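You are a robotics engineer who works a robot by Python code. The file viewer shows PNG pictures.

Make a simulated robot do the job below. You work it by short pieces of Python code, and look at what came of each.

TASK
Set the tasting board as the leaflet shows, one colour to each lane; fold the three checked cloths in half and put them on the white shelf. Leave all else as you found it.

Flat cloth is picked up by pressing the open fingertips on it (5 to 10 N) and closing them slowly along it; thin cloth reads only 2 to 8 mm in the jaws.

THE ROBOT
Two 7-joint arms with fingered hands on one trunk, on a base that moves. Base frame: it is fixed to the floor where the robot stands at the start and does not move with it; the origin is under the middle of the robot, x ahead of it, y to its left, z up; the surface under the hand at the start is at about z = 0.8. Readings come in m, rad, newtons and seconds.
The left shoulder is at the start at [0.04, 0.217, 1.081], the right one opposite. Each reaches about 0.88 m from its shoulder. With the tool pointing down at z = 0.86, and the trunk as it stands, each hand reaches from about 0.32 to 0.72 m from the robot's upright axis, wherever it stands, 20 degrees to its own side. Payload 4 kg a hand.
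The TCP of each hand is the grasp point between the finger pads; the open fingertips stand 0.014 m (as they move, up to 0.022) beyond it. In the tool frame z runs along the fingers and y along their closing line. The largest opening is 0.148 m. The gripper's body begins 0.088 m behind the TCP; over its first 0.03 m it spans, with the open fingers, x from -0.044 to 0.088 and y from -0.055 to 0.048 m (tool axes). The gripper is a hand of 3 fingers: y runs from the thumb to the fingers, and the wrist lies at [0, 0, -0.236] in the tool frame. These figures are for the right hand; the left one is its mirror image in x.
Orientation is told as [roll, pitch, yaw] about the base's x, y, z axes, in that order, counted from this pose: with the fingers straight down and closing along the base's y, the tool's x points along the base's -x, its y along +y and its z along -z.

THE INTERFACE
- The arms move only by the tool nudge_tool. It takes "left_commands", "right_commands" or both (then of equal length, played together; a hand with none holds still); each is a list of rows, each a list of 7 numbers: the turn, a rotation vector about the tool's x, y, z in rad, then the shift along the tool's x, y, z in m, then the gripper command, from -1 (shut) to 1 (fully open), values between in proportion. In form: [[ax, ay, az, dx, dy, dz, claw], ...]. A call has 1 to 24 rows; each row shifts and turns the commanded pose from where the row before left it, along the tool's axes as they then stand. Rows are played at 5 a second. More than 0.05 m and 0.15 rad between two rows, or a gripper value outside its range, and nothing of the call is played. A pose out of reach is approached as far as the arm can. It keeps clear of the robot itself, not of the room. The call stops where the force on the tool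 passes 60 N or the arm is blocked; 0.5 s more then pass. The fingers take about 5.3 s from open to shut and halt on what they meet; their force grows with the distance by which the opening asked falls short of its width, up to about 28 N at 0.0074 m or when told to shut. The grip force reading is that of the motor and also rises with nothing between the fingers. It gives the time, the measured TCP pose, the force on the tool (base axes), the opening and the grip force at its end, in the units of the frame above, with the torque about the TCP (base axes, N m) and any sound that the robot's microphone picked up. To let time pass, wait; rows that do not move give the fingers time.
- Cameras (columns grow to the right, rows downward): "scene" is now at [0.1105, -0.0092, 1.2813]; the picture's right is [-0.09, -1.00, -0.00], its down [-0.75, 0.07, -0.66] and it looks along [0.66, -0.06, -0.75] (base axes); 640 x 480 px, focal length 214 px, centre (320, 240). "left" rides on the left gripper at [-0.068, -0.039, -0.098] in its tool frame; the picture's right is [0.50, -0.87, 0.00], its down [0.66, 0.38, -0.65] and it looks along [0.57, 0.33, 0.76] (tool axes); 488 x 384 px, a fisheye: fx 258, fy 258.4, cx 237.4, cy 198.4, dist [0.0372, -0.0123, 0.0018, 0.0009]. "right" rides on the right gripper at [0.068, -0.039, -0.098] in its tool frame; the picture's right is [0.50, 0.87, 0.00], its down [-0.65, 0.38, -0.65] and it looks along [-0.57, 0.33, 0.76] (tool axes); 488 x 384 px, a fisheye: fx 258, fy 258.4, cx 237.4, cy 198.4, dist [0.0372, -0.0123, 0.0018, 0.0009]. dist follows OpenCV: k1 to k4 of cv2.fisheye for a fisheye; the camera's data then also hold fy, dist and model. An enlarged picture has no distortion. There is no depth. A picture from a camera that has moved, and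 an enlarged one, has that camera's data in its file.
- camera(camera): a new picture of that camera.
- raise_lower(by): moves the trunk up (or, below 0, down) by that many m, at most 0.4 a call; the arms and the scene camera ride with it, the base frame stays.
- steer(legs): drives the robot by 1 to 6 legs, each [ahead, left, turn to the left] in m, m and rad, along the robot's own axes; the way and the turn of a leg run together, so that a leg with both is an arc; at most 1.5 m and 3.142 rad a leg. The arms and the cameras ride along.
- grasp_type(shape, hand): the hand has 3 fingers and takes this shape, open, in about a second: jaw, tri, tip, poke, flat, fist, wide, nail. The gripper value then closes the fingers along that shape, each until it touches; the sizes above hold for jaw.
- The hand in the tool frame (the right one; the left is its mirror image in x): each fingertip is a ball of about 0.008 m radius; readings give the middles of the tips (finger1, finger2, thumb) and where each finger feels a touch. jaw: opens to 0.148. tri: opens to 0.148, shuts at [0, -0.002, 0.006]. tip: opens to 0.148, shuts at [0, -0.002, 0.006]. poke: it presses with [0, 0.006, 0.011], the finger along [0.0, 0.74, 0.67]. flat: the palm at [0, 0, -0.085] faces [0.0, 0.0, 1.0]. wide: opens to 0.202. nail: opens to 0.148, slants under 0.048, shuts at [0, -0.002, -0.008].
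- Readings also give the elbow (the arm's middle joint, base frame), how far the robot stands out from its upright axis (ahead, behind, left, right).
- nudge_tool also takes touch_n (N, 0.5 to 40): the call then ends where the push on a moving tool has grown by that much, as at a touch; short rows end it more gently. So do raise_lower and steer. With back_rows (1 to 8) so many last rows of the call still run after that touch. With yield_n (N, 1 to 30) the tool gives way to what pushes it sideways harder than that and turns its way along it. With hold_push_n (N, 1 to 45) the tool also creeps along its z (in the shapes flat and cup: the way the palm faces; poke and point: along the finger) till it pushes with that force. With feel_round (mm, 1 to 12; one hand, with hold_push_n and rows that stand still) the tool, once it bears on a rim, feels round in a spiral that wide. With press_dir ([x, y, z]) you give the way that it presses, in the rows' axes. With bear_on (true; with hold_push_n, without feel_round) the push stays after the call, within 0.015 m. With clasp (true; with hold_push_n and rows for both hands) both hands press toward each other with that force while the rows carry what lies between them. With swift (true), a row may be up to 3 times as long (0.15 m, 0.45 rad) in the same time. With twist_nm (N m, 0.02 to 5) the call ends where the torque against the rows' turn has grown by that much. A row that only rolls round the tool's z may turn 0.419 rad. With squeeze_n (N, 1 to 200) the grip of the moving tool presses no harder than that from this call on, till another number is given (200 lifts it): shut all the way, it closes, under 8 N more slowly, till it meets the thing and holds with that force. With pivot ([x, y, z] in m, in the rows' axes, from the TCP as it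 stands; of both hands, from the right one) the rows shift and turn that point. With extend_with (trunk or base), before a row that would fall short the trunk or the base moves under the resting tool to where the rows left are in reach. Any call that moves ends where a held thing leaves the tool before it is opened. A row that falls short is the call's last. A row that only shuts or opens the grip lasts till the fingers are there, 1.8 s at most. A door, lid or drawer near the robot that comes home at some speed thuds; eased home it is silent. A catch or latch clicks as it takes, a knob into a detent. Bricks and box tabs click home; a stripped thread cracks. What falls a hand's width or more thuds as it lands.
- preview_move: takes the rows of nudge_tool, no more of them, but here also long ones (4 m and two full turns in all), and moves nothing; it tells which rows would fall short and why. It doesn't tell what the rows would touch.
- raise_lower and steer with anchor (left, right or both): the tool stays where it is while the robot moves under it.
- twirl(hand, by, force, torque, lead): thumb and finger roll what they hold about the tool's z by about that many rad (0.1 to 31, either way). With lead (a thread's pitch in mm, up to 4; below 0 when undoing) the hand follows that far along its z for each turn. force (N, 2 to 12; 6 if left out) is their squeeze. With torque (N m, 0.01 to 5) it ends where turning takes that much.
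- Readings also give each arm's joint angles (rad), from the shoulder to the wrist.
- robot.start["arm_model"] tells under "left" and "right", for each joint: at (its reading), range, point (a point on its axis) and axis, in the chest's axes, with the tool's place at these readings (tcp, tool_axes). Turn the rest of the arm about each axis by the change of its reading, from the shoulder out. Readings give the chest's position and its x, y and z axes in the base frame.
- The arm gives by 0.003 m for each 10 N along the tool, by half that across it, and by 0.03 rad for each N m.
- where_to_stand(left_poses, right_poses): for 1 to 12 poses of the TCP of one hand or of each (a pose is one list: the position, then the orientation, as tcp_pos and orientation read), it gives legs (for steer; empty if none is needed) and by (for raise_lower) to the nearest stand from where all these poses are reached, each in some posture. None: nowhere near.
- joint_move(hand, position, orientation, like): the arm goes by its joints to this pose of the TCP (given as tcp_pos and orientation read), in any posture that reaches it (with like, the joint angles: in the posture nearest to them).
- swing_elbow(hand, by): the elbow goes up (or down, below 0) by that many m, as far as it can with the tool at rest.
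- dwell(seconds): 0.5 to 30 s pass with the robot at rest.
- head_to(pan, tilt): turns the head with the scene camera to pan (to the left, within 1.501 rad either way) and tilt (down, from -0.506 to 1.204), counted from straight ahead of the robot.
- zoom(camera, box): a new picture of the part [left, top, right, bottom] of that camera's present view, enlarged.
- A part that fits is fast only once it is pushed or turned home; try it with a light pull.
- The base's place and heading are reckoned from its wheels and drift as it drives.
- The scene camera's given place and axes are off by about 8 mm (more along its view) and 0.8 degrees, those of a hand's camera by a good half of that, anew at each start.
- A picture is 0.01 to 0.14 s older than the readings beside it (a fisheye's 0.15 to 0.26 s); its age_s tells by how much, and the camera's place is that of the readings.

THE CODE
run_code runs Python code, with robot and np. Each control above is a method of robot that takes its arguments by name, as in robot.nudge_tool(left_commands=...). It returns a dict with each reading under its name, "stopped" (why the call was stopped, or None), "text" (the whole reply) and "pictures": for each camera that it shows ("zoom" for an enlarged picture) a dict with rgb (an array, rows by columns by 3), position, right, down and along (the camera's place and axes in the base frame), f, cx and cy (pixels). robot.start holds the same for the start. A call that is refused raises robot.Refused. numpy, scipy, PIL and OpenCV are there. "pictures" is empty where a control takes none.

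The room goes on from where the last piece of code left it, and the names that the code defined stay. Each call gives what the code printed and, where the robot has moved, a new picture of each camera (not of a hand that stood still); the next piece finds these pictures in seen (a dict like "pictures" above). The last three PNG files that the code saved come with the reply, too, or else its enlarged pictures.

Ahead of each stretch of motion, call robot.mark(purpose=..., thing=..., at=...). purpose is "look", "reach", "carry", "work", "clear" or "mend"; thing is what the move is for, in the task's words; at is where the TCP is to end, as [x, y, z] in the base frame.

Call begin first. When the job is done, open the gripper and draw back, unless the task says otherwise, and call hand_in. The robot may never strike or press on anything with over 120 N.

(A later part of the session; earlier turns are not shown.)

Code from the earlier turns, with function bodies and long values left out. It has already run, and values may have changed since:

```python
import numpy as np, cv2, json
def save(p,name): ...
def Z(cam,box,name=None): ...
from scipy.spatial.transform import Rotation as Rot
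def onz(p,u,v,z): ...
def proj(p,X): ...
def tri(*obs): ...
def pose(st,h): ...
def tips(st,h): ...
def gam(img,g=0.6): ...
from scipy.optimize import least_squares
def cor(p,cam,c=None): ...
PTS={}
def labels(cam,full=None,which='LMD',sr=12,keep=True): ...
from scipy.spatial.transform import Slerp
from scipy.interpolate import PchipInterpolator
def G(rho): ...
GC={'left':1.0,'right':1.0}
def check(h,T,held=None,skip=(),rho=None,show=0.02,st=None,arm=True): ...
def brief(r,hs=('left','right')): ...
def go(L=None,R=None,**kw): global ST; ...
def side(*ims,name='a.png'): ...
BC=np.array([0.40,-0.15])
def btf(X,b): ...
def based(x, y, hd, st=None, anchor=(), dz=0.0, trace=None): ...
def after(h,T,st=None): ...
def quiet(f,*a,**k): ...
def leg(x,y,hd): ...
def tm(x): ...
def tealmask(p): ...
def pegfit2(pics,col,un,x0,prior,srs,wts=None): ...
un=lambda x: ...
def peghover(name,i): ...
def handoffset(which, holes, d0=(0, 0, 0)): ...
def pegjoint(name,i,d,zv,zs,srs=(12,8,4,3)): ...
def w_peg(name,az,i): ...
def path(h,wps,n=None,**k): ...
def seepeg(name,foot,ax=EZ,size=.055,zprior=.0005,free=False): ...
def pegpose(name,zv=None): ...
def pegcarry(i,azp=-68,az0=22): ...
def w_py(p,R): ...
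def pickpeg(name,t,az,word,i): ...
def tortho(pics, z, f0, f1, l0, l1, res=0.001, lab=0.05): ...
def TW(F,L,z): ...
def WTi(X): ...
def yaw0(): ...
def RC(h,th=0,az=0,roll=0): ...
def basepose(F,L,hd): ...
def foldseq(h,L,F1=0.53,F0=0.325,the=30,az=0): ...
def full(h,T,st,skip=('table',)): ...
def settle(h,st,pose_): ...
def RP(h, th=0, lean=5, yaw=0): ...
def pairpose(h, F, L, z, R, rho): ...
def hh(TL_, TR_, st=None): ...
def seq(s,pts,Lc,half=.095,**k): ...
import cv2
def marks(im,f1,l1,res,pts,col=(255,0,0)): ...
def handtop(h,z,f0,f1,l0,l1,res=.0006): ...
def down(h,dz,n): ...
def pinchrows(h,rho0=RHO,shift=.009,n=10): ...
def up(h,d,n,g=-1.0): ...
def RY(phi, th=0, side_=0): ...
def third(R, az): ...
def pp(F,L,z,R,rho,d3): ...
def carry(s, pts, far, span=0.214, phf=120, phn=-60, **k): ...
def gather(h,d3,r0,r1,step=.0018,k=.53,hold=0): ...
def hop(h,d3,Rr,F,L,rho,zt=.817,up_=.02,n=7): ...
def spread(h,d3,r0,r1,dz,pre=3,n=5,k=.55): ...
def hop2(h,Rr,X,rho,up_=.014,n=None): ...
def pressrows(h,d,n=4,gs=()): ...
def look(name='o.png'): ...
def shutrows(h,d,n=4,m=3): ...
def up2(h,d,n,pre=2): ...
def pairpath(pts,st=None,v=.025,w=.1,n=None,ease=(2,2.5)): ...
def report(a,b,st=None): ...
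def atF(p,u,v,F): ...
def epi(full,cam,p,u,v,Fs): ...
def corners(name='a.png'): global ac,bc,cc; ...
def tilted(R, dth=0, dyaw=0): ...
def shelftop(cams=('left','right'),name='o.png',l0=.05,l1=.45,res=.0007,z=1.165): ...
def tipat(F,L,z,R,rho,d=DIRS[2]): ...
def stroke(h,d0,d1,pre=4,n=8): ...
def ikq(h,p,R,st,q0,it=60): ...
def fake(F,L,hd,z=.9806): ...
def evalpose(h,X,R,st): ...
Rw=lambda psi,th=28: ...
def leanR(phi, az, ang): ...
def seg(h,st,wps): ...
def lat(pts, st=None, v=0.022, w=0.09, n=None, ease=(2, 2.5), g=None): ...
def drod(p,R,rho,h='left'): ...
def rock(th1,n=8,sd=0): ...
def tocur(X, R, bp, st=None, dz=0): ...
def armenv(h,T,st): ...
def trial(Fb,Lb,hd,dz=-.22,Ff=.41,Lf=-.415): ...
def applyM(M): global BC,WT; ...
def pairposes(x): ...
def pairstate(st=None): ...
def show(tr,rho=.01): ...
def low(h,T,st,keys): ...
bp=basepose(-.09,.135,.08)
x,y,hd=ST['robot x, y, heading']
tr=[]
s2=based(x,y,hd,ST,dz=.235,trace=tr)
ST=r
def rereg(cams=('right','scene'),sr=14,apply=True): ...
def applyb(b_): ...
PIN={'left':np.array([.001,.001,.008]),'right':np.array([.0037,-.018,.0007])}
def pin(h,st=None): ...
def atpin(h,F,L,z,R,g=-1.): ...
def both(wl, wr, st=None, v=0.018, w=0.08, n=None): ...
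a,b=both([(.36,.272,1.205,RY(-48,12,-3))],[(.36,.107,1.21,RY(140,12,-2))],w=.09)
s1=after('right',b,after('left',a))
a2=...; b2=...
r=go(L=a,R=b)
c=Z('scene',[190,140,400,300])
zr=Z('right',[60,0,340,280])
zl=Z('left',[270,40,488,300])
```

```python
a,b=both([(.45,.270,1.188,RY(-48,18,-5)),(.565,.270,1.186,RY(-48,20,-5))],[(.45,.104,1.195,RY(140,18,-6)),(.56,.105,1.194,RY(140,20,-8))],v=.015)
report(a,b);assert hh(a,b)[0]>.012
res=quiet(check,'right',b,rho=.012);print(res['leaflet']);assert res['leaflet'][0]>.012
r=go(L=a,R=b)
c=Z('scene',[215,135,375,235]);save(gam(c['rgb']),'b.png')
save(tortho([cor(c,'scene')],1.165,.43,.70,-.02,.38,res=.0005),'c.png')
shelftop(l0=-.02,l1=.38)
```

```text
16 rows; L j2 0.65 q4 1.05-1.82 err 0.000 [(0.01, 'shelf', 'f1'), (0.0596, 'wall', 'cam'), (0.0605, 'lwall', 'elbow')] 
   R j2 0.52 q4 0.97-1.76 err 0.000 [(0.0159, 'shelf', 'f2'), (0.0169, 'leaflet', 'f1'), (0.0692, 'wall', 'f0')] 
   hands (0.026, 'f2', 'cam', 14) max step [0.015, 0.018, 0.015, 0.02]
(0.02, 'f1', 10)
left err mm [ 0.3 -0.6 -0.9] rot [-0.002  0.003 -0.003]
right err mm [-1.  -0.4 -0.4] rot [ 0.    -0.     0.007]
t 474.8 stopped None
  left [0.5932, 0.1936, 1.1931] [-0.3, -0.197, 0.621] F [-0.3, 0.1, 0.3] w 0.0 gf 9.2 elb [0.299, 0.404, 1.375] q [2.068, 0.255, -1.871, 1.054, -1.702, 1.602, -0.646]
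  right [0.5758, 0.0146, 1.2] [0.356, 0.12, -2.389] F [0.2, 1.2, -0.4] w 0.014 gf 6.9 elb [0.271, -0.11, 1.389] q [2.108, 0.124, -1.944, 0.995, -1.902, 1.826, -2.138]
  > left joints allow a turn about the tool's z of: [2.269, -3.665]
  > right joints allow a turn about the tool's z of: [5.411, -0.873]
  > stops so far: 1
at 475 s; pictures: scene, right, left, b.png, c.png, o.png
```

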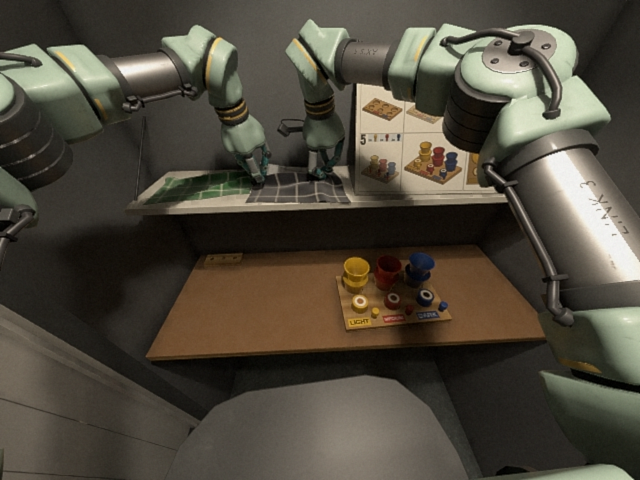

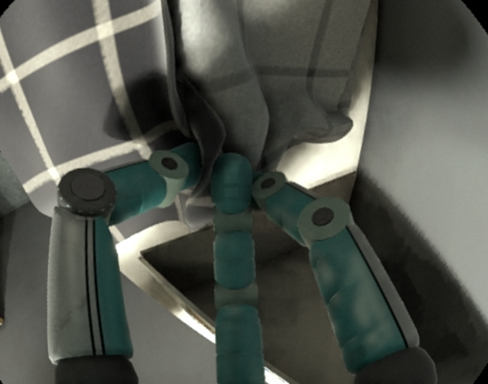

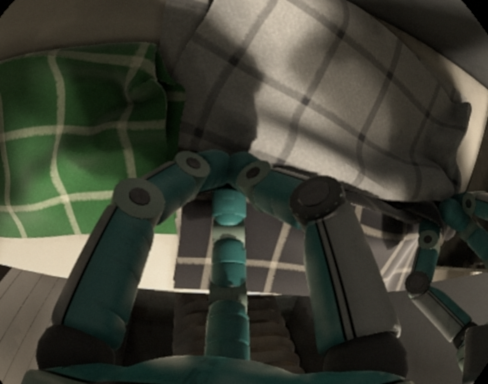

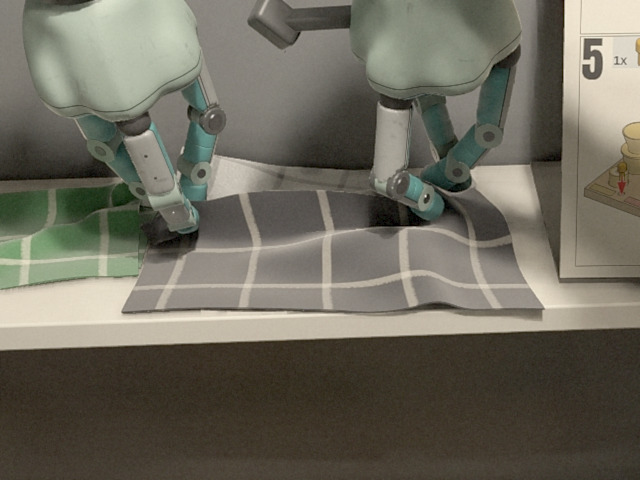

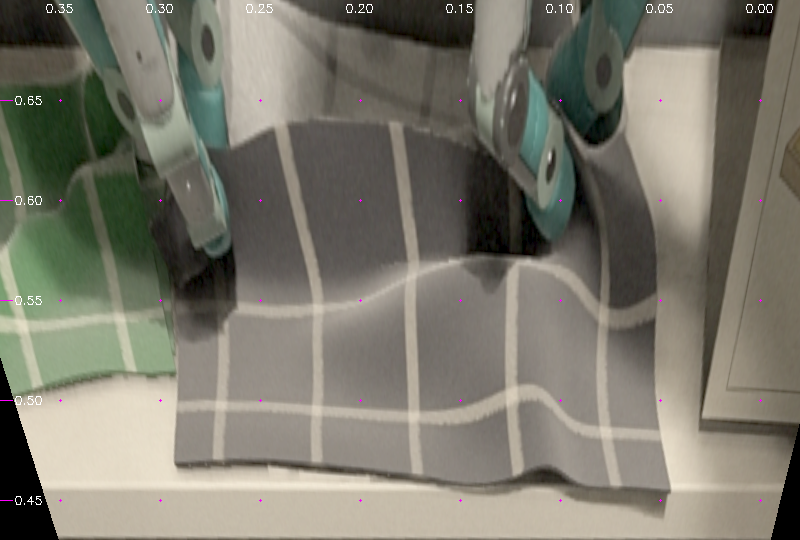

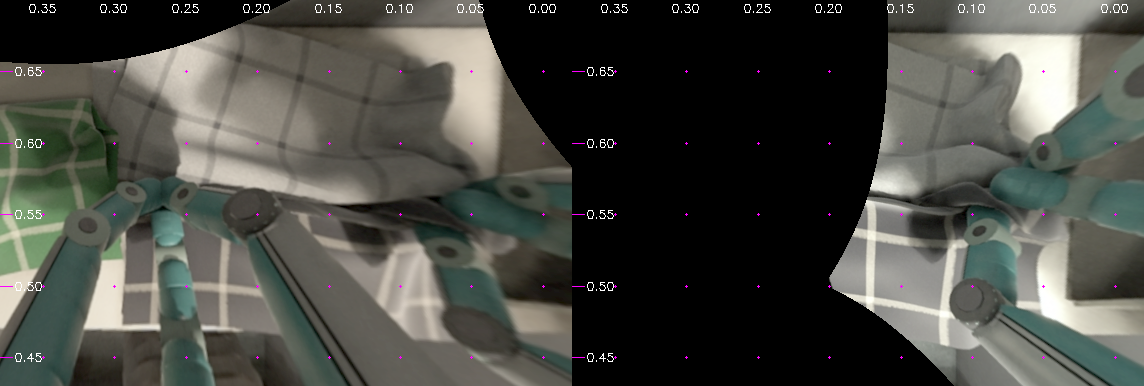

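```python
a1=Z('scene',[240,170,300,215]);a2=Z('scene',[300,168,360,213]);side(gam(a1['rgb']),gam(a2['rgb']),name='a.png')
b1=Z('left',[150,170,290,310]);b2=Z('left',[330,160,488,300]);side(gam(b1['rgb']),gam(b2['rgb']),name='b.png')
c1=Z('right',[0,60,260,280]);save(gam(c1['rgb']),'c.png')
print(np.round(WTi(tips(ST,'left')),4),np.round(WTi(tips(ST,'right')),4))
```

```text
[[0.5696 0.2758 1.1861]
 [0.5564 0.2679 1.1819]
 [0.5709 0.2656 1.1878]] [[0.5698 0.0852 1.1953]
 [0.5654 0.1033 1.1997]
 [0.5527 0.1053 1.1875]]
at 475 s; pictures: a.png, b.png, c.png
```

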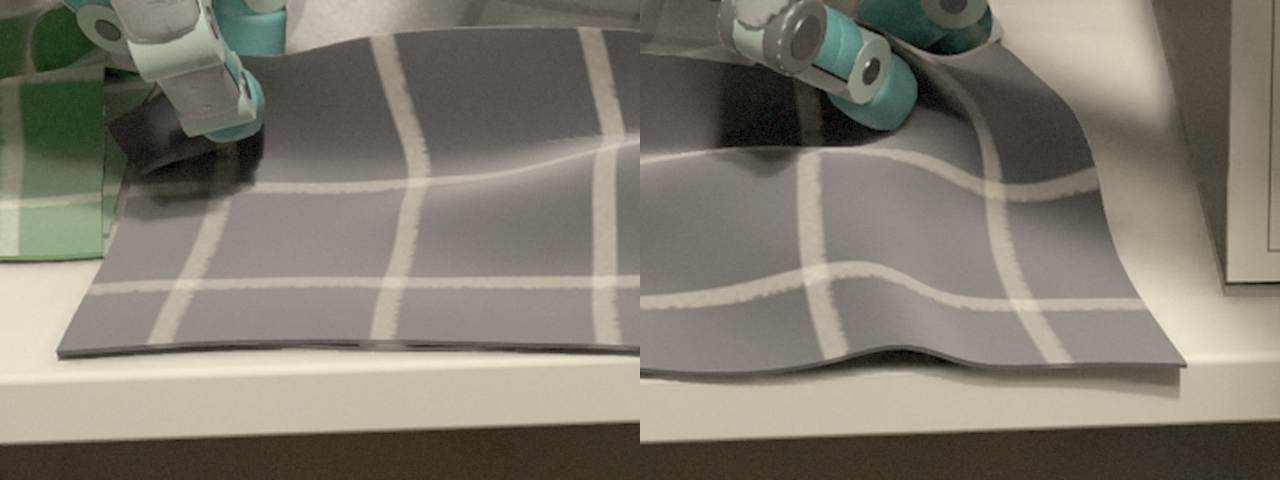

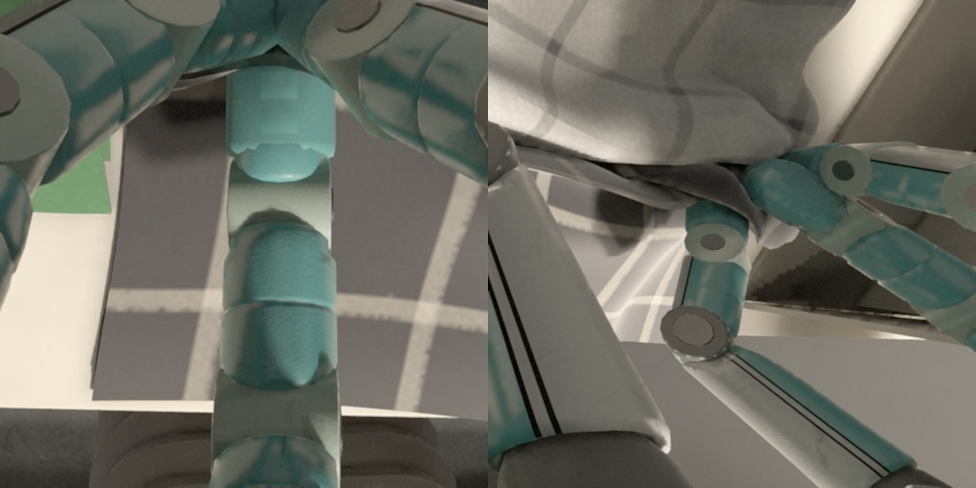

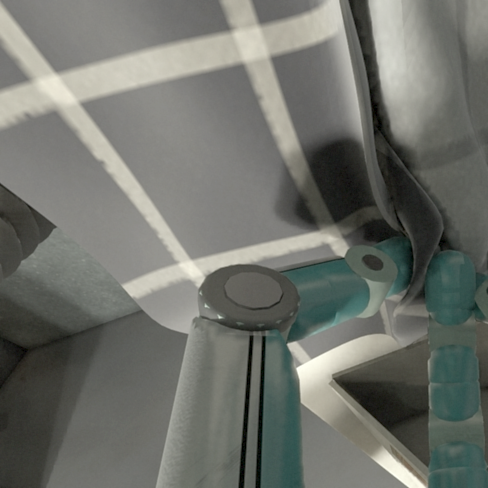

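```python
a,b=both([(.574,.270,1.187,RY(-48,19,-5))],[(.574,.107,1.195,RY(140,20,-8))],n=5)
def ext(T,h,wps,**k): return T+path(h,wps,start=T[-1],**k)[1:]
d=lambda F,L,z:TW(F,L,z)-TW(0,0,0)
pa,Ra,_=a[-1];pb,Rb,_=b[-1]
a=ext(a,'left',[(pa+d(.002,0,.001),Ra,G(.013)),(pa+d(.012,0,.004),Ra,G(.020))],n=5,ease=False)
b=ext(b,'right',[(pb+d(0,.001,.001),Rb,G(.014)),(pb+d(0,.002,.003),Rb,G(.020))],n=5,ease=False)
a=ext(a,'left',[(pa+d(.020,0,.008),Ra,G(.021))],n=3,ease=False);b=b+[b[-1]]*3
report(a,b);assert hh(a,b)[0]>.01
res=quiet(check,'right',b);print(res['leaflet']);assert res['leaflet'][0]>.008
robot.mark(purpose='carry',thing='dark checked cloth',at=[round(float(x),3) for x in TW(.574,.188,1.19)])
r=go(L=a[:6],R=b[:6])
robot.mark(purpose='clear',thing='dark checked cloth',at=[round(float(x),3) for x in TW(.54,.19,1.24)])
r=go(L=a[5:],R=b[5:])
c=Z('scene',[215,135,375,235]);save(gam(c['rgb']),'b.png')
look()
```

```text
13 rows; L j2 0.53 q4 0.74-1.05 err 0.000 [(0.0092, 'shelf', 'f1'), (0.0282, 'wall', 'cam'), (0.1098, 'lwall', 'elbow')] 
   R j2 0.47 q4 0.84-0.99 err 0.000 [(0.0155, 'shelf', 'f2'), (0.0186, 'leaflet', 'f1'), (0.0552, 'wall', 'f0')] 
   hands (0.023, 'f2', 'cam', 6) max step [0.005, 0.005, 0.005, 0.002]
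(0.0233, 'f1', 0)
left err mm [0.4 0.  1. ] rot [ 0.002 -0.003  0.003]
right err mm [0.4 0.3 0.4] rot [ 0.001  0.002 -0.004]
t 476.4 stopped None
  left [0.6023, 0.1931, 1.196] [-0.288, -0.192, 0.625] F [-0.2, 0.4, 0.0] w 0.0 gf 9.1 elb [0.301, 0.389, 1.374] q [2.061, 0.213, -1.883, 0.955, -1.689, 1.637, -0.712]
  right [0.5914, 0.0156, 1.2018] [0.354, 0.119, -2.4] F [-0.3, 0.5, -0.8] w 0.014 gf 7.5 elb [0.277, -0.091, 1.381] q [2.086, 0.07, -1.96, 0.855, -1.892, 1.838, -2.218]
  > left joints allow a turn about the tool's z of: [2.269, -3.84]
  > right joints allow a turn about the tool's z of: [5.585, -0.698]
  > stops so far: 1
left err mm [-0.1 -0.5  0.4] rot [ 0.002 -0.003  0.003]
right err mm [ 1.1  0.1 -0.3] rot [ 0.001  0.002 -0.004]
t 479.7 stopped None
  left [0.6217, 0.1901, 1.2034] [-0.288, -0.192, 0.625] F [0.5, 0.2, 0.3] w 0.0259 gf 0.0 elb [0.306, 0.359, 1.368] q [2.04, 0.134, -1.897, 0.754, -1.672, 1.684, -0.846]
  right [0.5923, 0.0174, 1.2041] [0.354, 0.119, -2.4] F [0.2, 0.6, -0.7] w 0.0241 gf 0.0 elb [0.277, -0.087, 1.382] q [2.087, 0.061, -1.962, 0.838, -1.89, 1.843, -2.229]
  > left joints allow a turn about the tool's z of: [2.094, -3.84]
  > right joints allow a turn about the tool's z of: [5.585, -0.698]
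  > stops so far: 1
left [[0.6009, 0.2893, 1.1992], [0.5759, 0.2649, 1.1918], [0.6078, 0.2538, 1.2034]] None [[-0.0179, 0.0104, 0.005], [0.0178, 0.0097, 0.0058], [0.0001, -0.0213, 0.0063]]
right [[0.6049, 0.1012, 1.2046], [0.5837, 0.0756, 1.1997], [0.5731, 0.1069, 1.1914]] None [[0.0176, 0.0101, 0.0054], [-0.016, 0.0102, 0.0065], [-0.0002, -0.02, 0.0062]]
at 480 s; pictures: scene, right, left, b.png, o.png
```

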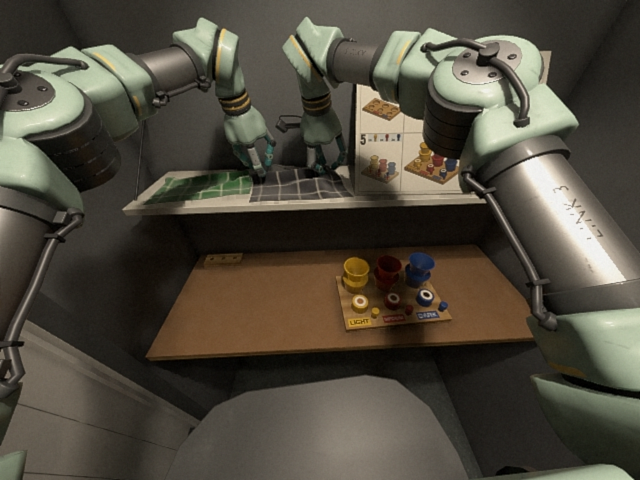

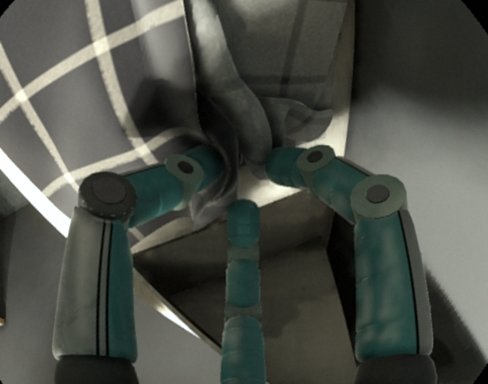

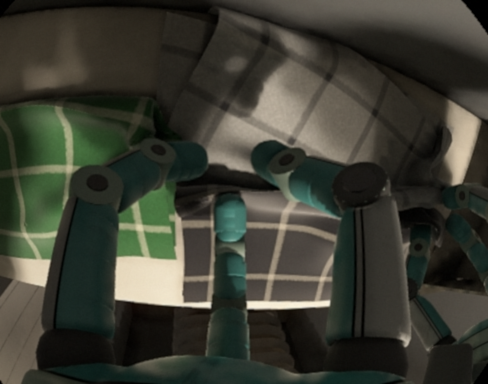

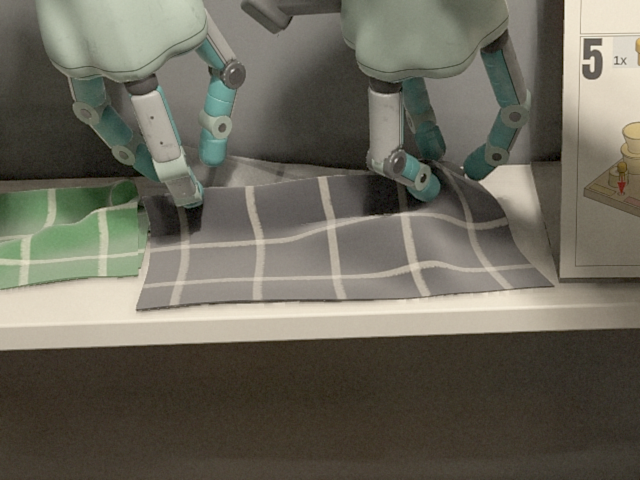

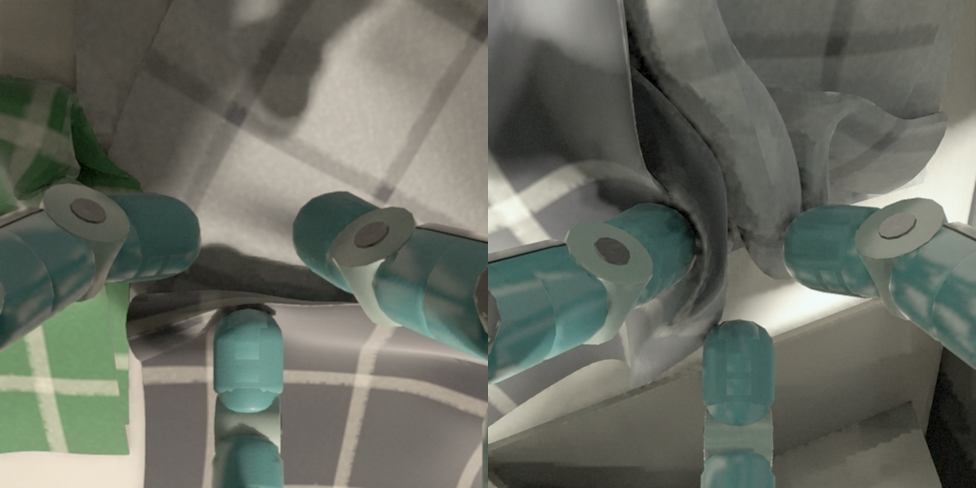

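```python
pa,Ra=pose(ST,'left');pb,Rb=pose(ST,'right')
a=path('left',[(pa+d(-.006,.002,.03),Ra),(TW(.53,.30,1.26),RY(-60,24,-5),G(.025))],n=9)
b=path('right',[(pb+d(-.006,.002,.03),Rb),(TW(.52,.105,1.255),RY(110,26,-8),G(.024))],n=9)
report(a,b);assert hh(a,b)[0]>.012
res=quiet(check,'right',b);print(res['leaflet']);assert res['leaflet'][0]>.01
r=go(L=a,R=b)
c=Z('scene',[225,145,365,215]);save(gam(c['rgb']),'b.png')
save(tortho([cor(c,'scene')],1.165,.43,.70,-.02,.38,res=.0005),'c.png')
shelftop(l0=-.02,l1=.38)
```

```text
9 rows; L j2 0.51 q4 0.68-1.21 err 0.000 [(0.0197, 'shelf', 'f1'), (0.0287, 'wall', 'cam'), (0.0831, 'lwall', 'elbow')] 
   R j2 0.43 q4 0.76-1.24 err 0.000 [(0.0196, 'shelf', 'f2'), (0.0237, 'leaflet', 'f1'), (0.054, 'wall', 'f0')] 
   hands (0.023, 'f2', 'cam', 1) max step [0.018, 0.05, 0.021, 0.097]
(0.0237, 'f1', 0)
left err mm [-0.4 -0.   0.4] rot [-0.     0.002  0.001]
right err mm [-1.2  0.2  0.1] rot [-0.001  0.001 -0.   ]
t 482.6 stopped None
  left [0.5627, 0.2275, 1.2604] [-0.29, -0.316, 0.429] F [0.4, 0.3, 0.3] w 0.0335 gf 0.1 elb [0.266, 0.447, 1.415] q [2.213, 0.37, -1.866, 1.211, -1.707, 1.639, -0.826]
  right [0.528, 0.0354, 1.2551] [0.293, 0.377, -2.892] F [0.3, 0.3, -0.5] w 0.031 gf 0.0 elb [0.244, -0.13, 1.427] q [2.225, 0.185, -1.848, 1.253, -1.998, 1.895, -1.436]
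  > left joints allow a turn about the tool's z of: [2.094, -3.84]
  > right joints allow a turn about the tool's z of: [4.887, -1.571]
  > stops so far: 1
at 483 s; pictures: scene, right, left, b.png, c.png, o.png
```

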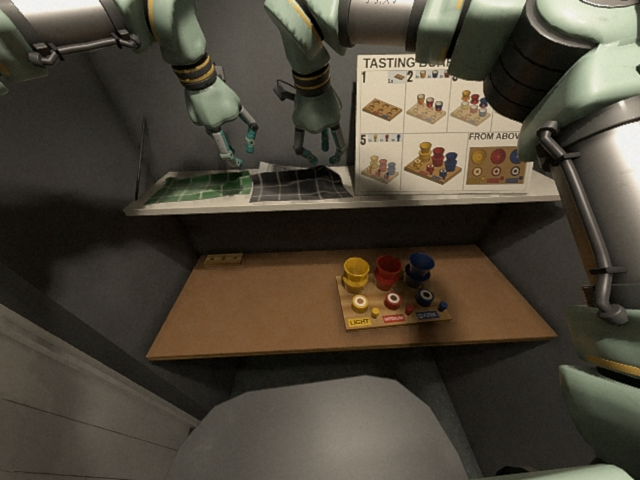

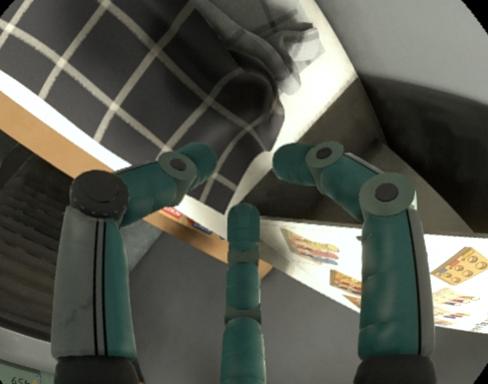

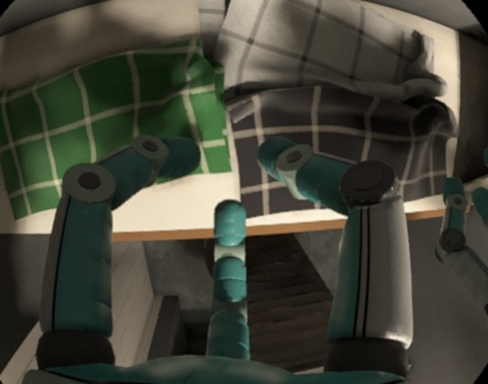

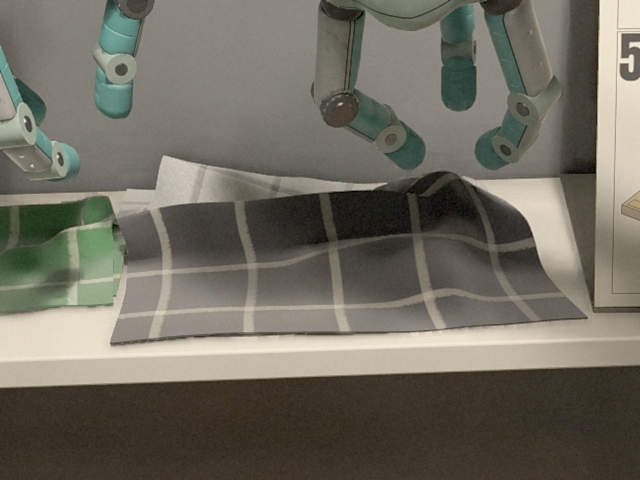

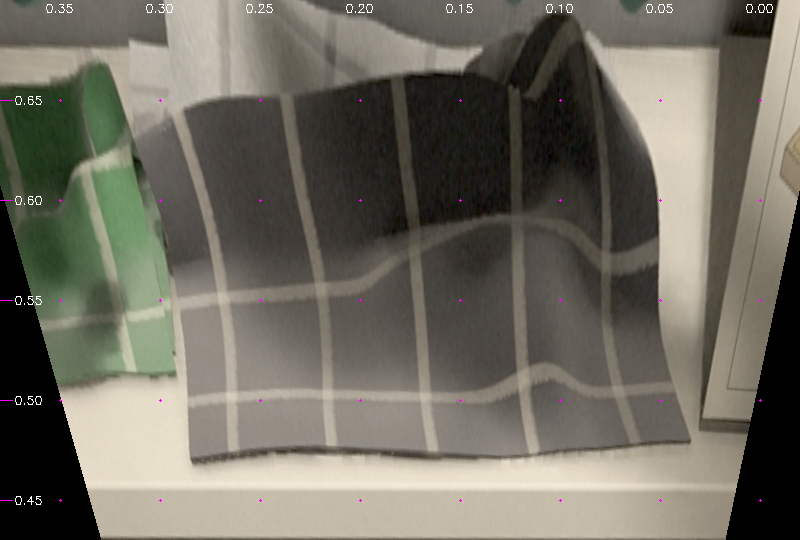

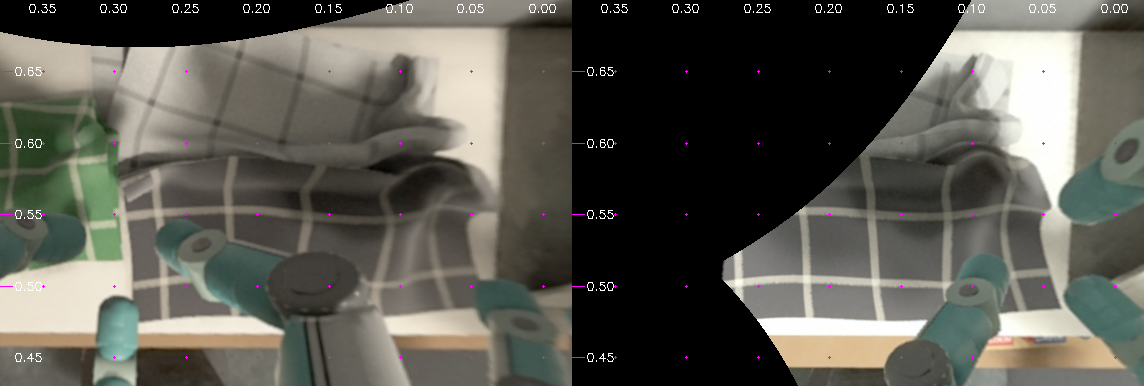

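```python
zl=Z('left',[210,0,470,205]);save(gam(zl['rgb']),'a.png')
zl2=Z('left',[340,10,470,140]);zr=Z('right',[180,0,350,170]);side(gam(zl2['rgb']),gam(zr['rgb']),name='b.png')
zs=Z('scene',[295,150,360,205]);zs2=Z('scene',[240,150,305,205]);side(gam(zs2['rgb']),gam(zs['rgb']),name='c.png')
```

```text
at 483 s; pictures: a.png, b.png, c.png
```

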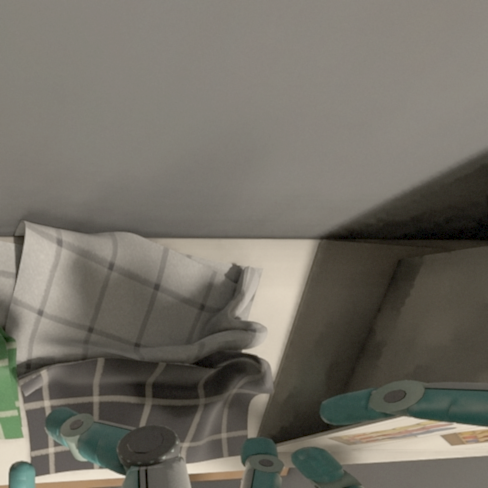

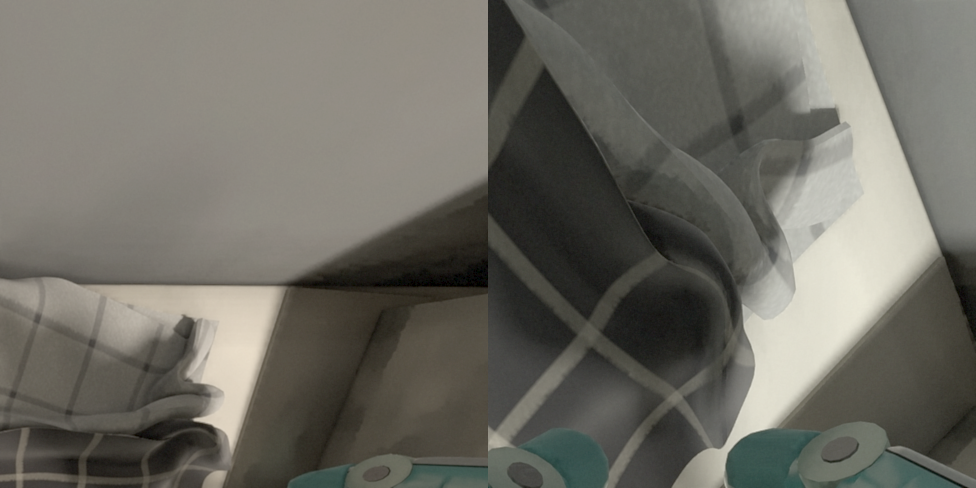

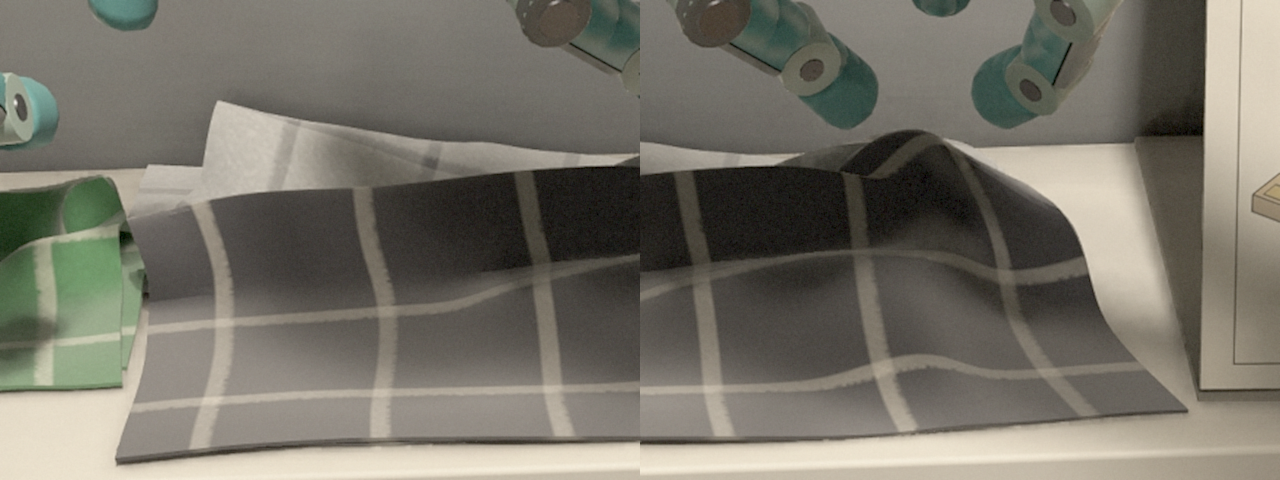

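```python
def persp(cam,F,L,z,half=.07,res=None):
    # enlarged picture centred on a table point
    full=cor(robot.camera(camera=cam)['pictures'][cam],cam);X=TW(F,L,z);uv=proj(full,X[None])[0];H,W=full['rgb'].shape[:2]
    w=2*half*full['f']/np.linalg.norm(X-full['position']);h=w*(.75 if cam=='scene' else 1)
    x0=np.clip(uv[0]-w/2,0,W-w);y0=np.clip(uv[1]-h/2,0,H-h);return cor(Z(cam,[x0,y0,x0+w,y0+h]),cam)
pL_=persp('left',.60,.10,1.18,.05);pR_=persp('right',.60,.10,1.18,.06);pS_=persp('scene',.58,.10,1.19,.08)
def up(p,k=1.6):
    im=gam(p['rgb']).astype(float);im=np.clip((im/255)**.8*255,0,255).astype(np.uint8);im=cv2.resize(im,None,fx=k,fy=k,interpolation=cv2.INTER_CUBIC)
    for x in range(0,int(im.shape[1]/k),50): cv2.putText(im,str(x),(int(x*k),12),0,.4,(255,255,0),1)
    for y in range(50,int(im.shape[0]/k),50): cv2.putText(im,str(y),(0,int(y*k)),0,.4,(255,255,0),1)
    for x in range(0,int(im.shape[1]/k),50):
        for y in range(50,int(im.shape[0]/k),50): cv2.circle(im,(int(x*k),int(y*k)),1,(255,0,255),-1)
    return im
save(up(pL_),'a.png');save(up(pR_),'b.png');save(up(pS_),'c.png')
```

```text
Traceback (most recent call last):
  File "code244", line 6, in <module>
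    pL_=persp('left',.60,.10,1.18,.05);pR_=persp('right',.60,.10,1.18,.06);pS_=persp('scene',.58,.10,1.19,.08)
  File "code244", line 5, in persp
    x0=np.clip(uv[0]-w/2,0,W-w);y0=np.clip(uv[1]-h/2,0,H-h);return cor(Z(cam,[x0,y0,x0+w,y0+h]),cam)
               ~~^^^
IndexError: invalid index to scalar variable.
at 483 s; pictures: none, as the robot has not moved
```

```python
def persp(cam,F,L,z,half=.07,res=None):
    full=cor(robot.camera(camera=cam)['pictures'][cam],cam);X=TW(F,L,z);uv=np.ravel(proj(full,X[None]));H,W=full['rgb'].shape[:2]
    w=2*half*full['f']/np.linalg.norm(X-full['position']);h=w*(.75 if cam=='scene' else 1)
    x0=np.clip(uv[0]-w/2,0,W-w);y0=np.clip(uv[1]-h/2,0,H-h);return cor(Z(cam,[x0,y0,x0+w,y0+h]),cam)
def up(p,k=1.6):
    im=gam(p['rgb']).astype(float);im=np.clip((im/255)**.8*255,0,255).astype(np.uint8);im=cv2.resize(im,None,fx=k,fy=k,interpolation=cv2.INTER_CUBIC)
    for x in range(0,int(im.shape[1]/k),50): cv2.putText(im,str(x),(int(x*k),12),0,.4,(255,255,0),1)
    for y in range(50,int(im.shape[0]/k),50): cv2.putText(im,str(y),(0,int(y*k)),0,.4,(255,255,0),1)
    for x in range(0,int(im.shape[1]/k),50):
        for y in range(50,int(im.shape[0]/k),50): cv2.circle(im,(int(x*k),int(y*k)),1,(255,0,255),-1)
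    return im
pL_=persp('left',.60,.10,1.18,.06);pR_=persp('right',.60,.10,1.18,.06);pS_=persp('scene',.58,.10,1.19,.09)
save(up(pL_),'a.png');save(up(pR_),'b.png');save(up(pS_),'c.png')
```

```text
at 483 s; pictures: a.png, b.png, c.png
```

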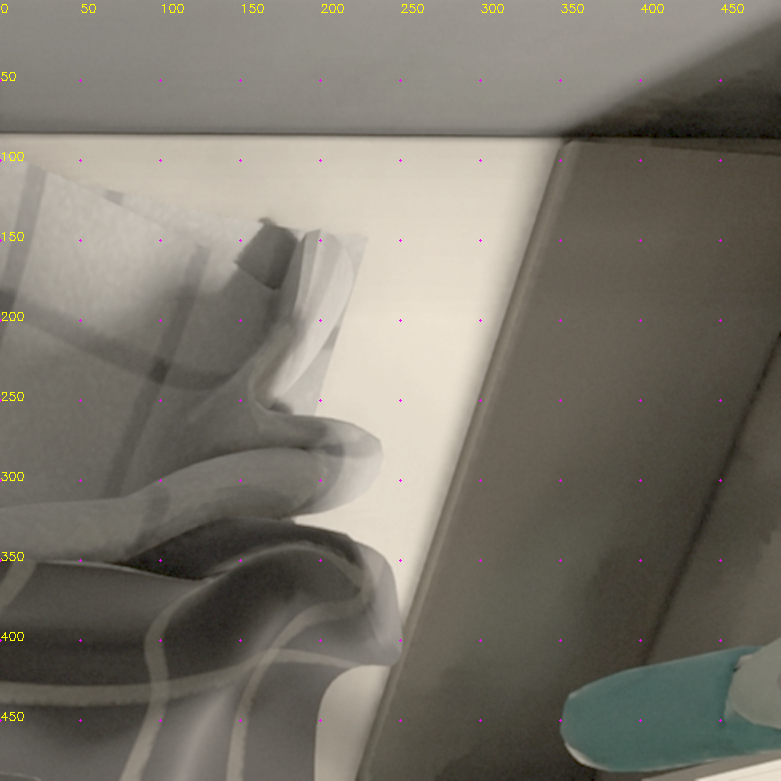

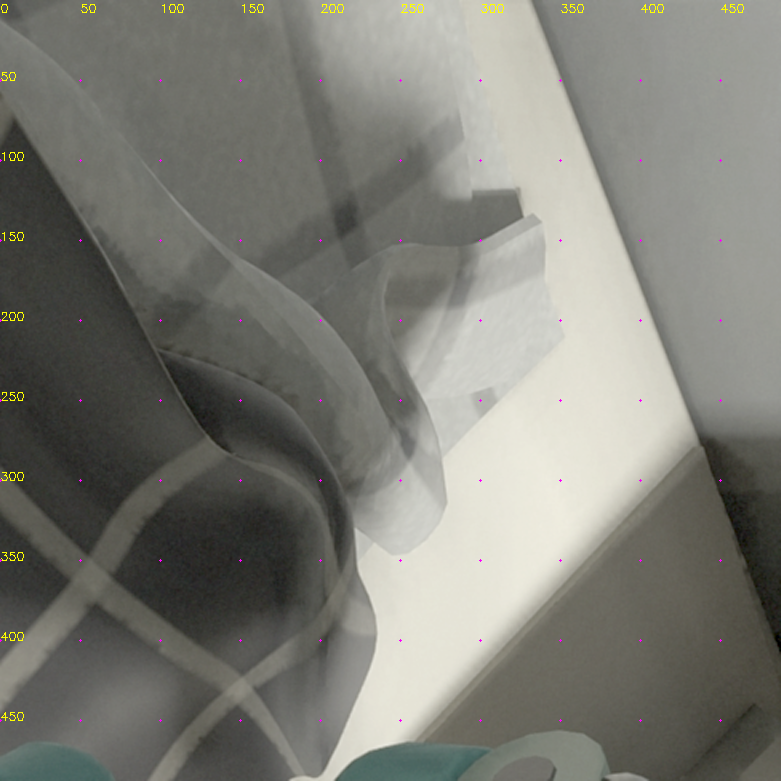

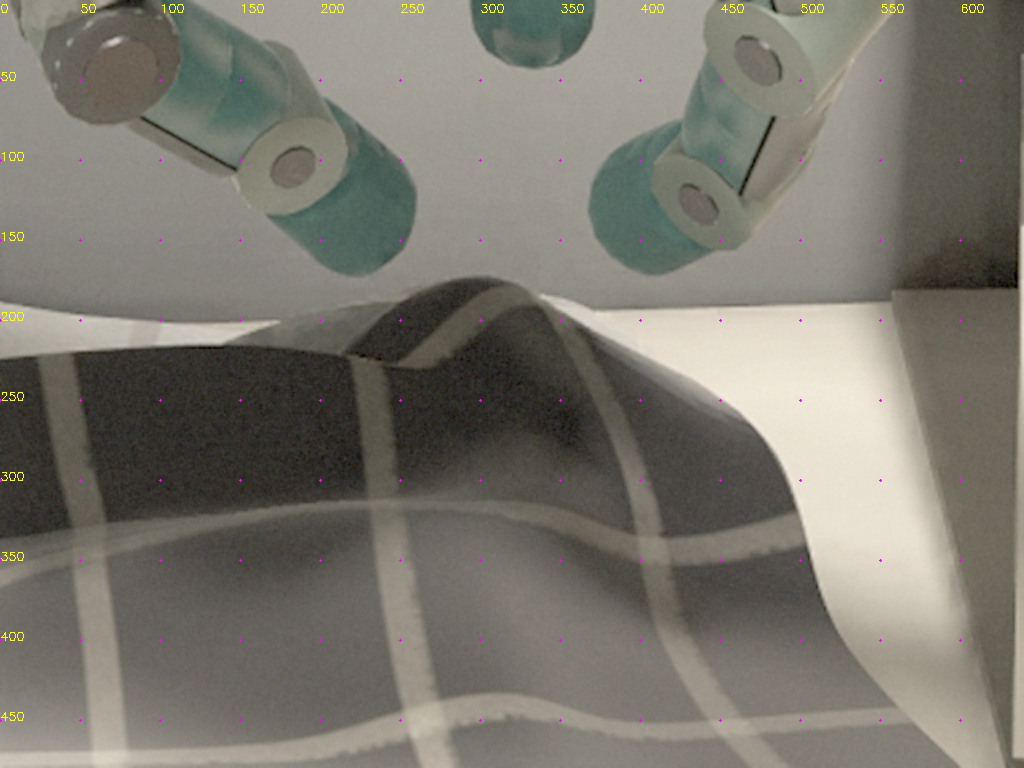

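```python
for nm,obs in {'dark stripe x u75':[(pL_,97,432),(pR_,57,362),(pS_,238,315)],'dark stripe x u25':[(pL_,165,410),(pR_,150,432),(pS_,408,343)],'dark crest u75':[(pL_,128,362),(pR_,131,278),(pS_,232,224)],'dark crest u25':[(pL_,228,372),(pR_,212,372),(pS_,335,187)],'dark edge':[(pL_,245,412),(pR_,197,484),(pS_,500,332)],'white corner':[(pL_,229,149),(pR_,352,210)],'white arch end':[(pL_,195,143),(pR_,336,136)],'white nose end':[(pL_,238,283),(pR_,265,335)],'white nose u25':[(pL_,205,290),(pR_,240,295)],'white fold in':[(pL_,160,250),(pR_,240,185)],'white top x':[(pL_,100,232),(pR_,215,138)]}.items():
    X,e=tri(*obs);print(nm,np.round(WTi(X),4),e)
```

```text
dark stripe x u75 [0.547  0.1233 1.1838] [0.0009, 0.0008, 0.0005]
dark stripe x u25 [0.5548 0.0787 1.1706] [0.0012, 0.0007, 0.0009]
dark crest u75 [0.5747 0.1251 1.1955] [0.0018, 0.0009, 0.0022]
dark crest u25 [0.5701 0.0968 1.2081] [0.0012, 0.0012, 0.0001]
dark edge [0.5524 0.0528 1.1775] [0.0034, 0.0007, 0.0029]
white corner [0.661  0.0683 1.1609] [0.0001, 0.0001]
white arch end [0.6575 0.0964 1.1729] [0.0001, 0.0001]
white nose end [0.6038 0.0728 1.1804] [0.002, 0.002]
white nose u25 [0.6009 0.0926 1.1861] [0.0014, 0.0014]
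white fold in [0.6164 0.115  1.1863] [0.0002, 0.0002]
white top x [0.6308 0.1211 1.1616] [0.0003, 0.0003]
at 483 s; pictures: none, as the robot has not moved
```

```python
pL_=persp('left',.57,.20,1.18,.11);pS_=persp('scene',.56,.20,1.18,.12);pR_=persp('right',.57,.16,1.18,.08)
save(up(pL_,2),'a.png');save(up(pS_),'b.png');save(up(pR_),'c.png')
```

```text
at 483 s; pictures: a.png, b.png, c.png
```

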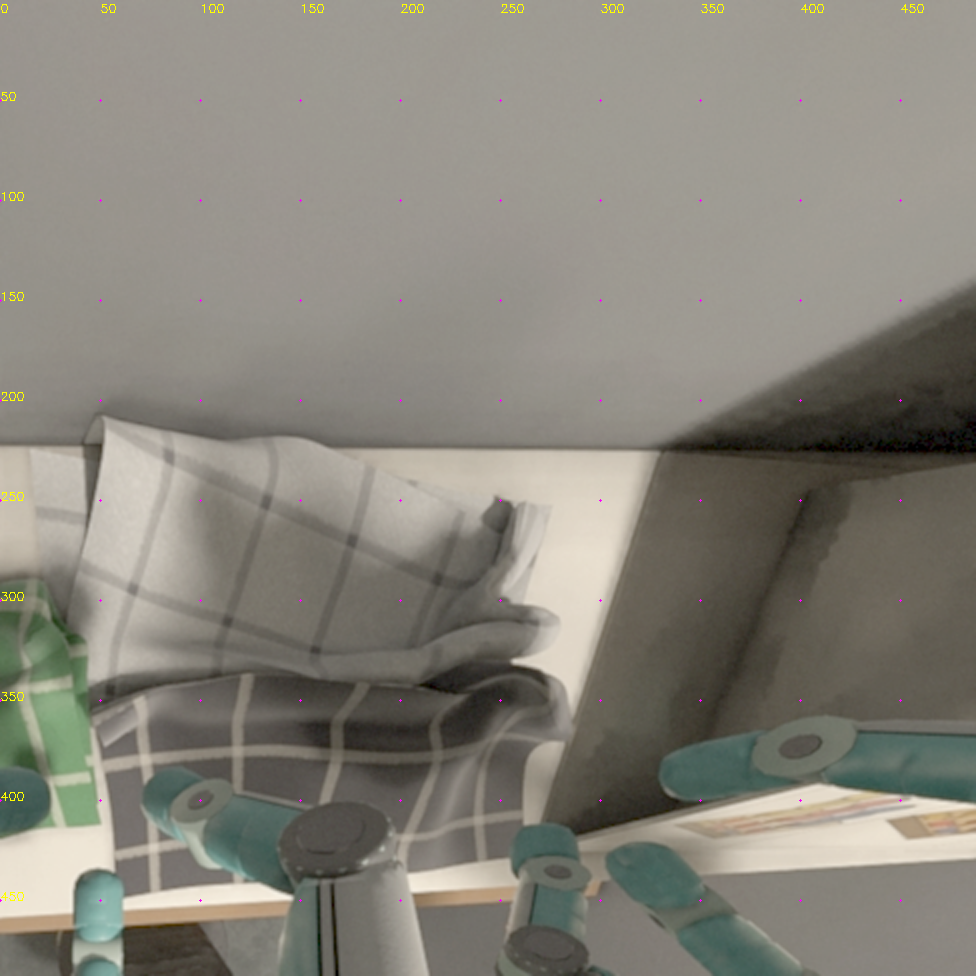

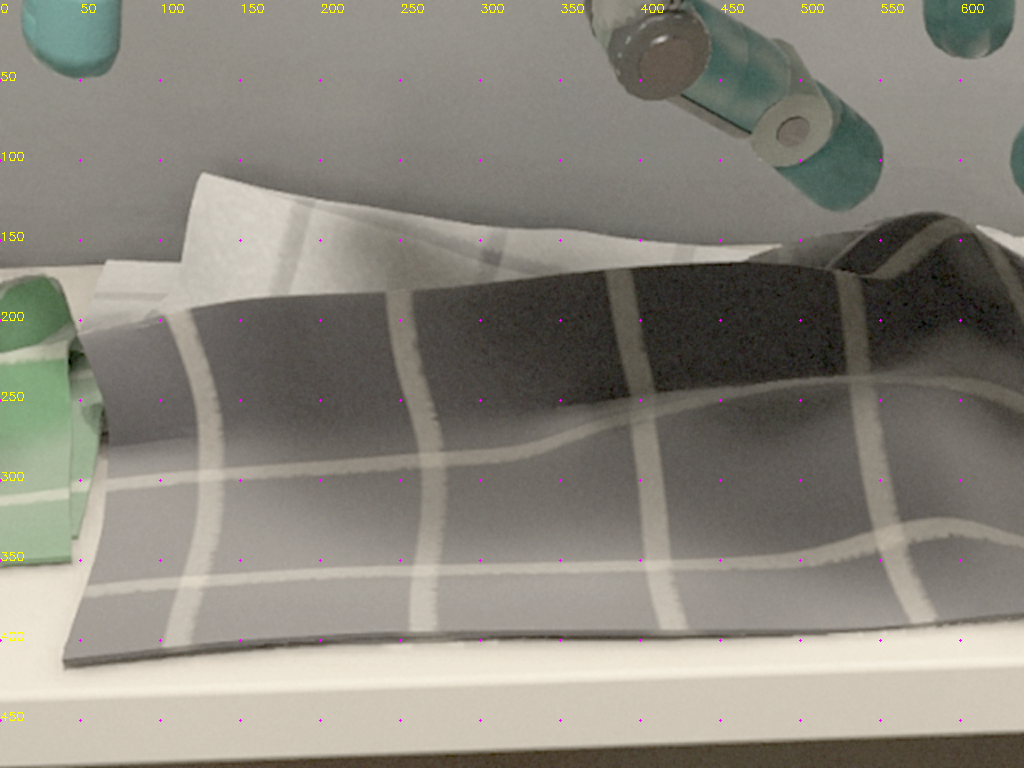

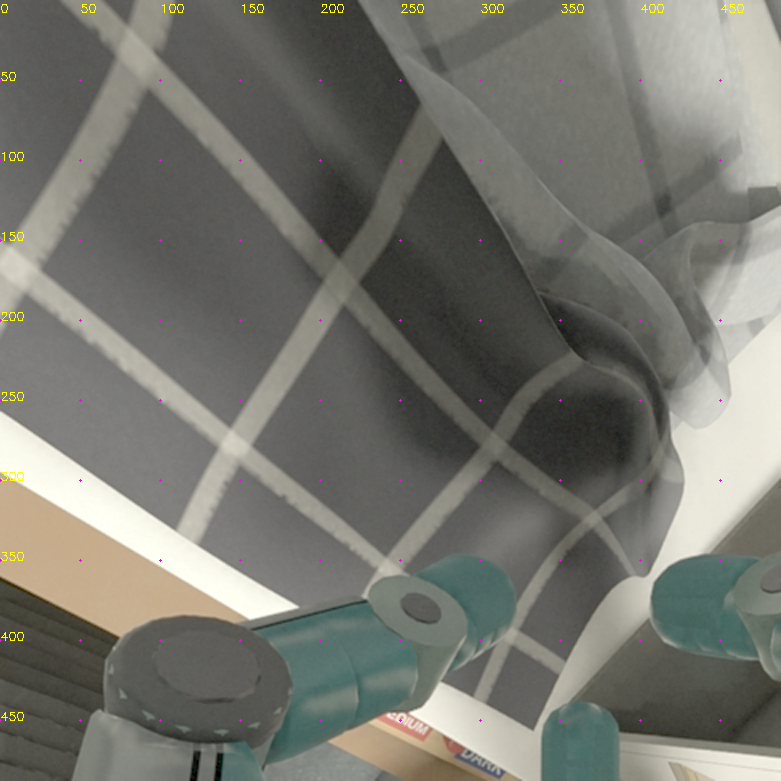

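```python
for nm,obs in {'crest u225':[(pL_,70,348),(pS_,110,195)],'crest u175':[(pL_,124,337),(pS_,249,183)],'crest u125':[(pL_,181,342),(pS_,387,169),(pR_,270,76)],'x u225':[(pL_,73,382),(pS_,131,297)],'x u175':[(pL_,119,375),(pS_,269,288),(pR_,85,35)],'x u125':[(pL_,168,376),(pS_,401,255),(pR_,212,176)],'x2 u125':[(pS_,410,355),(pR_,146,277)],'x2 u75':[(pS_,555,339),(pR_,243,360),(pL_,212,416)],'crest end':[(pL_,51,372),(pS_,50,207)],'white top corner':[(pL_,52,208),(pS_,127,108)],'white nose u125':[(pL_,158,328),(pR_,272,42)]}.items():
    X,e=tri(*obs);print(nm,np.round(WTi(X),4),e)
print(np.round(WTi(onz(pL_,16,224,1.164)),4))
```

```text
crest u225 [0.5789 0.2753 1.1913] [0.0002, 0.0002]
crest u175 [0.5866 0.2265 1.1909] [0.0001, 0.0001]
crest u125 [0.5802 0.1758 1.1964] [0.0008, 0.0007, 0.0005]
x u225 [0.5485 0.2682 1.166 ] [0.0004, 0.0004]
x u175 [0.5529 0.2192 1.1654] [0.0006, 0.0003, 0.0007]
x u125 [0.5497 0.1715 1.1771] [0.0014, 0.0009, 0.0014]
x2 u125 [0.5027 0.1677 1.1636] [0.0001, 0.0001]
x2 u75 [0.5018 0.1167 1.171 ] [0.0033, 0.0026, 0.0054]
crest end [0.5596 0.2926 1.1954] [0.0004, 0.0004]
white top corner [0.6778 0.2862 1.1871] [0.0003, 0.0003]
white nose u125 [0.5982 0.1811 1.1651] [0.0008, 0.0008]
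[0.6808 0.3155 1.164 ]
at 483 s; pictures: none, as the robot has not moved
```

```python
for nm,obs in {'fold end':[(pR_,427,300),(pL_,283,355)]}.items():
    X,e=tri(*obs);print(nm,np.round(WTi(X),4),e)
a=path('left',[(TW(.577,.260,1.218),RY(-60,18,-7),G(.023))],n=7)
b=path('right',[(TW(.560,.082,1.234),RY(120,20,-11),G(.021))],n=7)
report(a,b);assert hh(a,b)[0]>.012
res=quiet(check,'right',b);print(res['leaflet']);assert res['leaflet'][0]>.009
robot.mark(purpose='mend',thing='dark checked cloth',at=[round(float(x),3) for x in TW(.563,.078,1.197)])
r=go(L=a,R=b)
print(np.round(WTi(tips(ST,'left')),4),np.round(WTi(tips(ST,'right')),4))
qR=persp('right',.565,.08,1.19,.05);qL=persp('left',.565,.09,1.19,.06);qS=persp('scene',.565,.08,1.19,.06)
save(up(qR),'a.png');save(up(qL),'b.png');save(up(qS),'c.png')
```

```text
fold end [0.5682 0.0904 1.2116] [0.0033, 0.0033]
7 rows; L j2 0.55 q4 0.79-1.20 err 0.000 [(0.0342, 'shelf', 'f1'), (0.0403, 'wall', 'cam'), (0.0836, 'lwall', 'elbow')] 
   R j2 0.50 q4 0.93-1.25 err 0.000 [(0.0194, 'leaflet', 'f1'), (0.0499, 'shelf', 'f2'), (0.0768, 'wall', 'f0')] 
   hands (0.029, 'f2', 'cam', 7) max step [0.016, 0.023, 0.011, 0.046]
(0.019, 'f1', 7)
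left err mm [ 0.8 -0.7 -0.3] rot [ 0.003 -0.003 -0.   ]
right err mm [-0.  -0.6  0.1] rot [-0.003 -0.002  0.001]
t 484.6 stopped None
  left [0.6057, 0.1813, 1.2177] [-0.262, -0.215, 0.408] F [0.0, 0.3, 0.4] w 0.0317 gf 0.2 elb [0.301, 0.365, 1.378] q [2.07, 0.148, -1.883, 0.796, -1.642, 1.707, -1.045]
  right [0.566, 0.0069, 1.2341] [0.344, 0.209, -2.738] F [0.4, 1.0, -0.1] w 0.0248 gf 0.1 elb [0.262, -0.1, 1.406] q [2.162, 0.096, -1.96, 0.944, -1.937, 1.934, -1.874]
  > left joints allow a turn about the tool's z of: [1.92, -4.014]
  > right joints allow a turn about the tool's z of: [5.236, -1.047]
  > stops so far: 1
[[0.5908 0.2792 1.2128]
 [0.5576 0.258  1.2052]
 [0.5904 0.2386 1.2174]] [[0.5819 0.0807 1.2358]
 [0.5511 0.063  1.2279]
 [0.5537 0.0982 1.2222]]
at 485 s; pictures: scene, right, left, a.png, b.png, c.png
```

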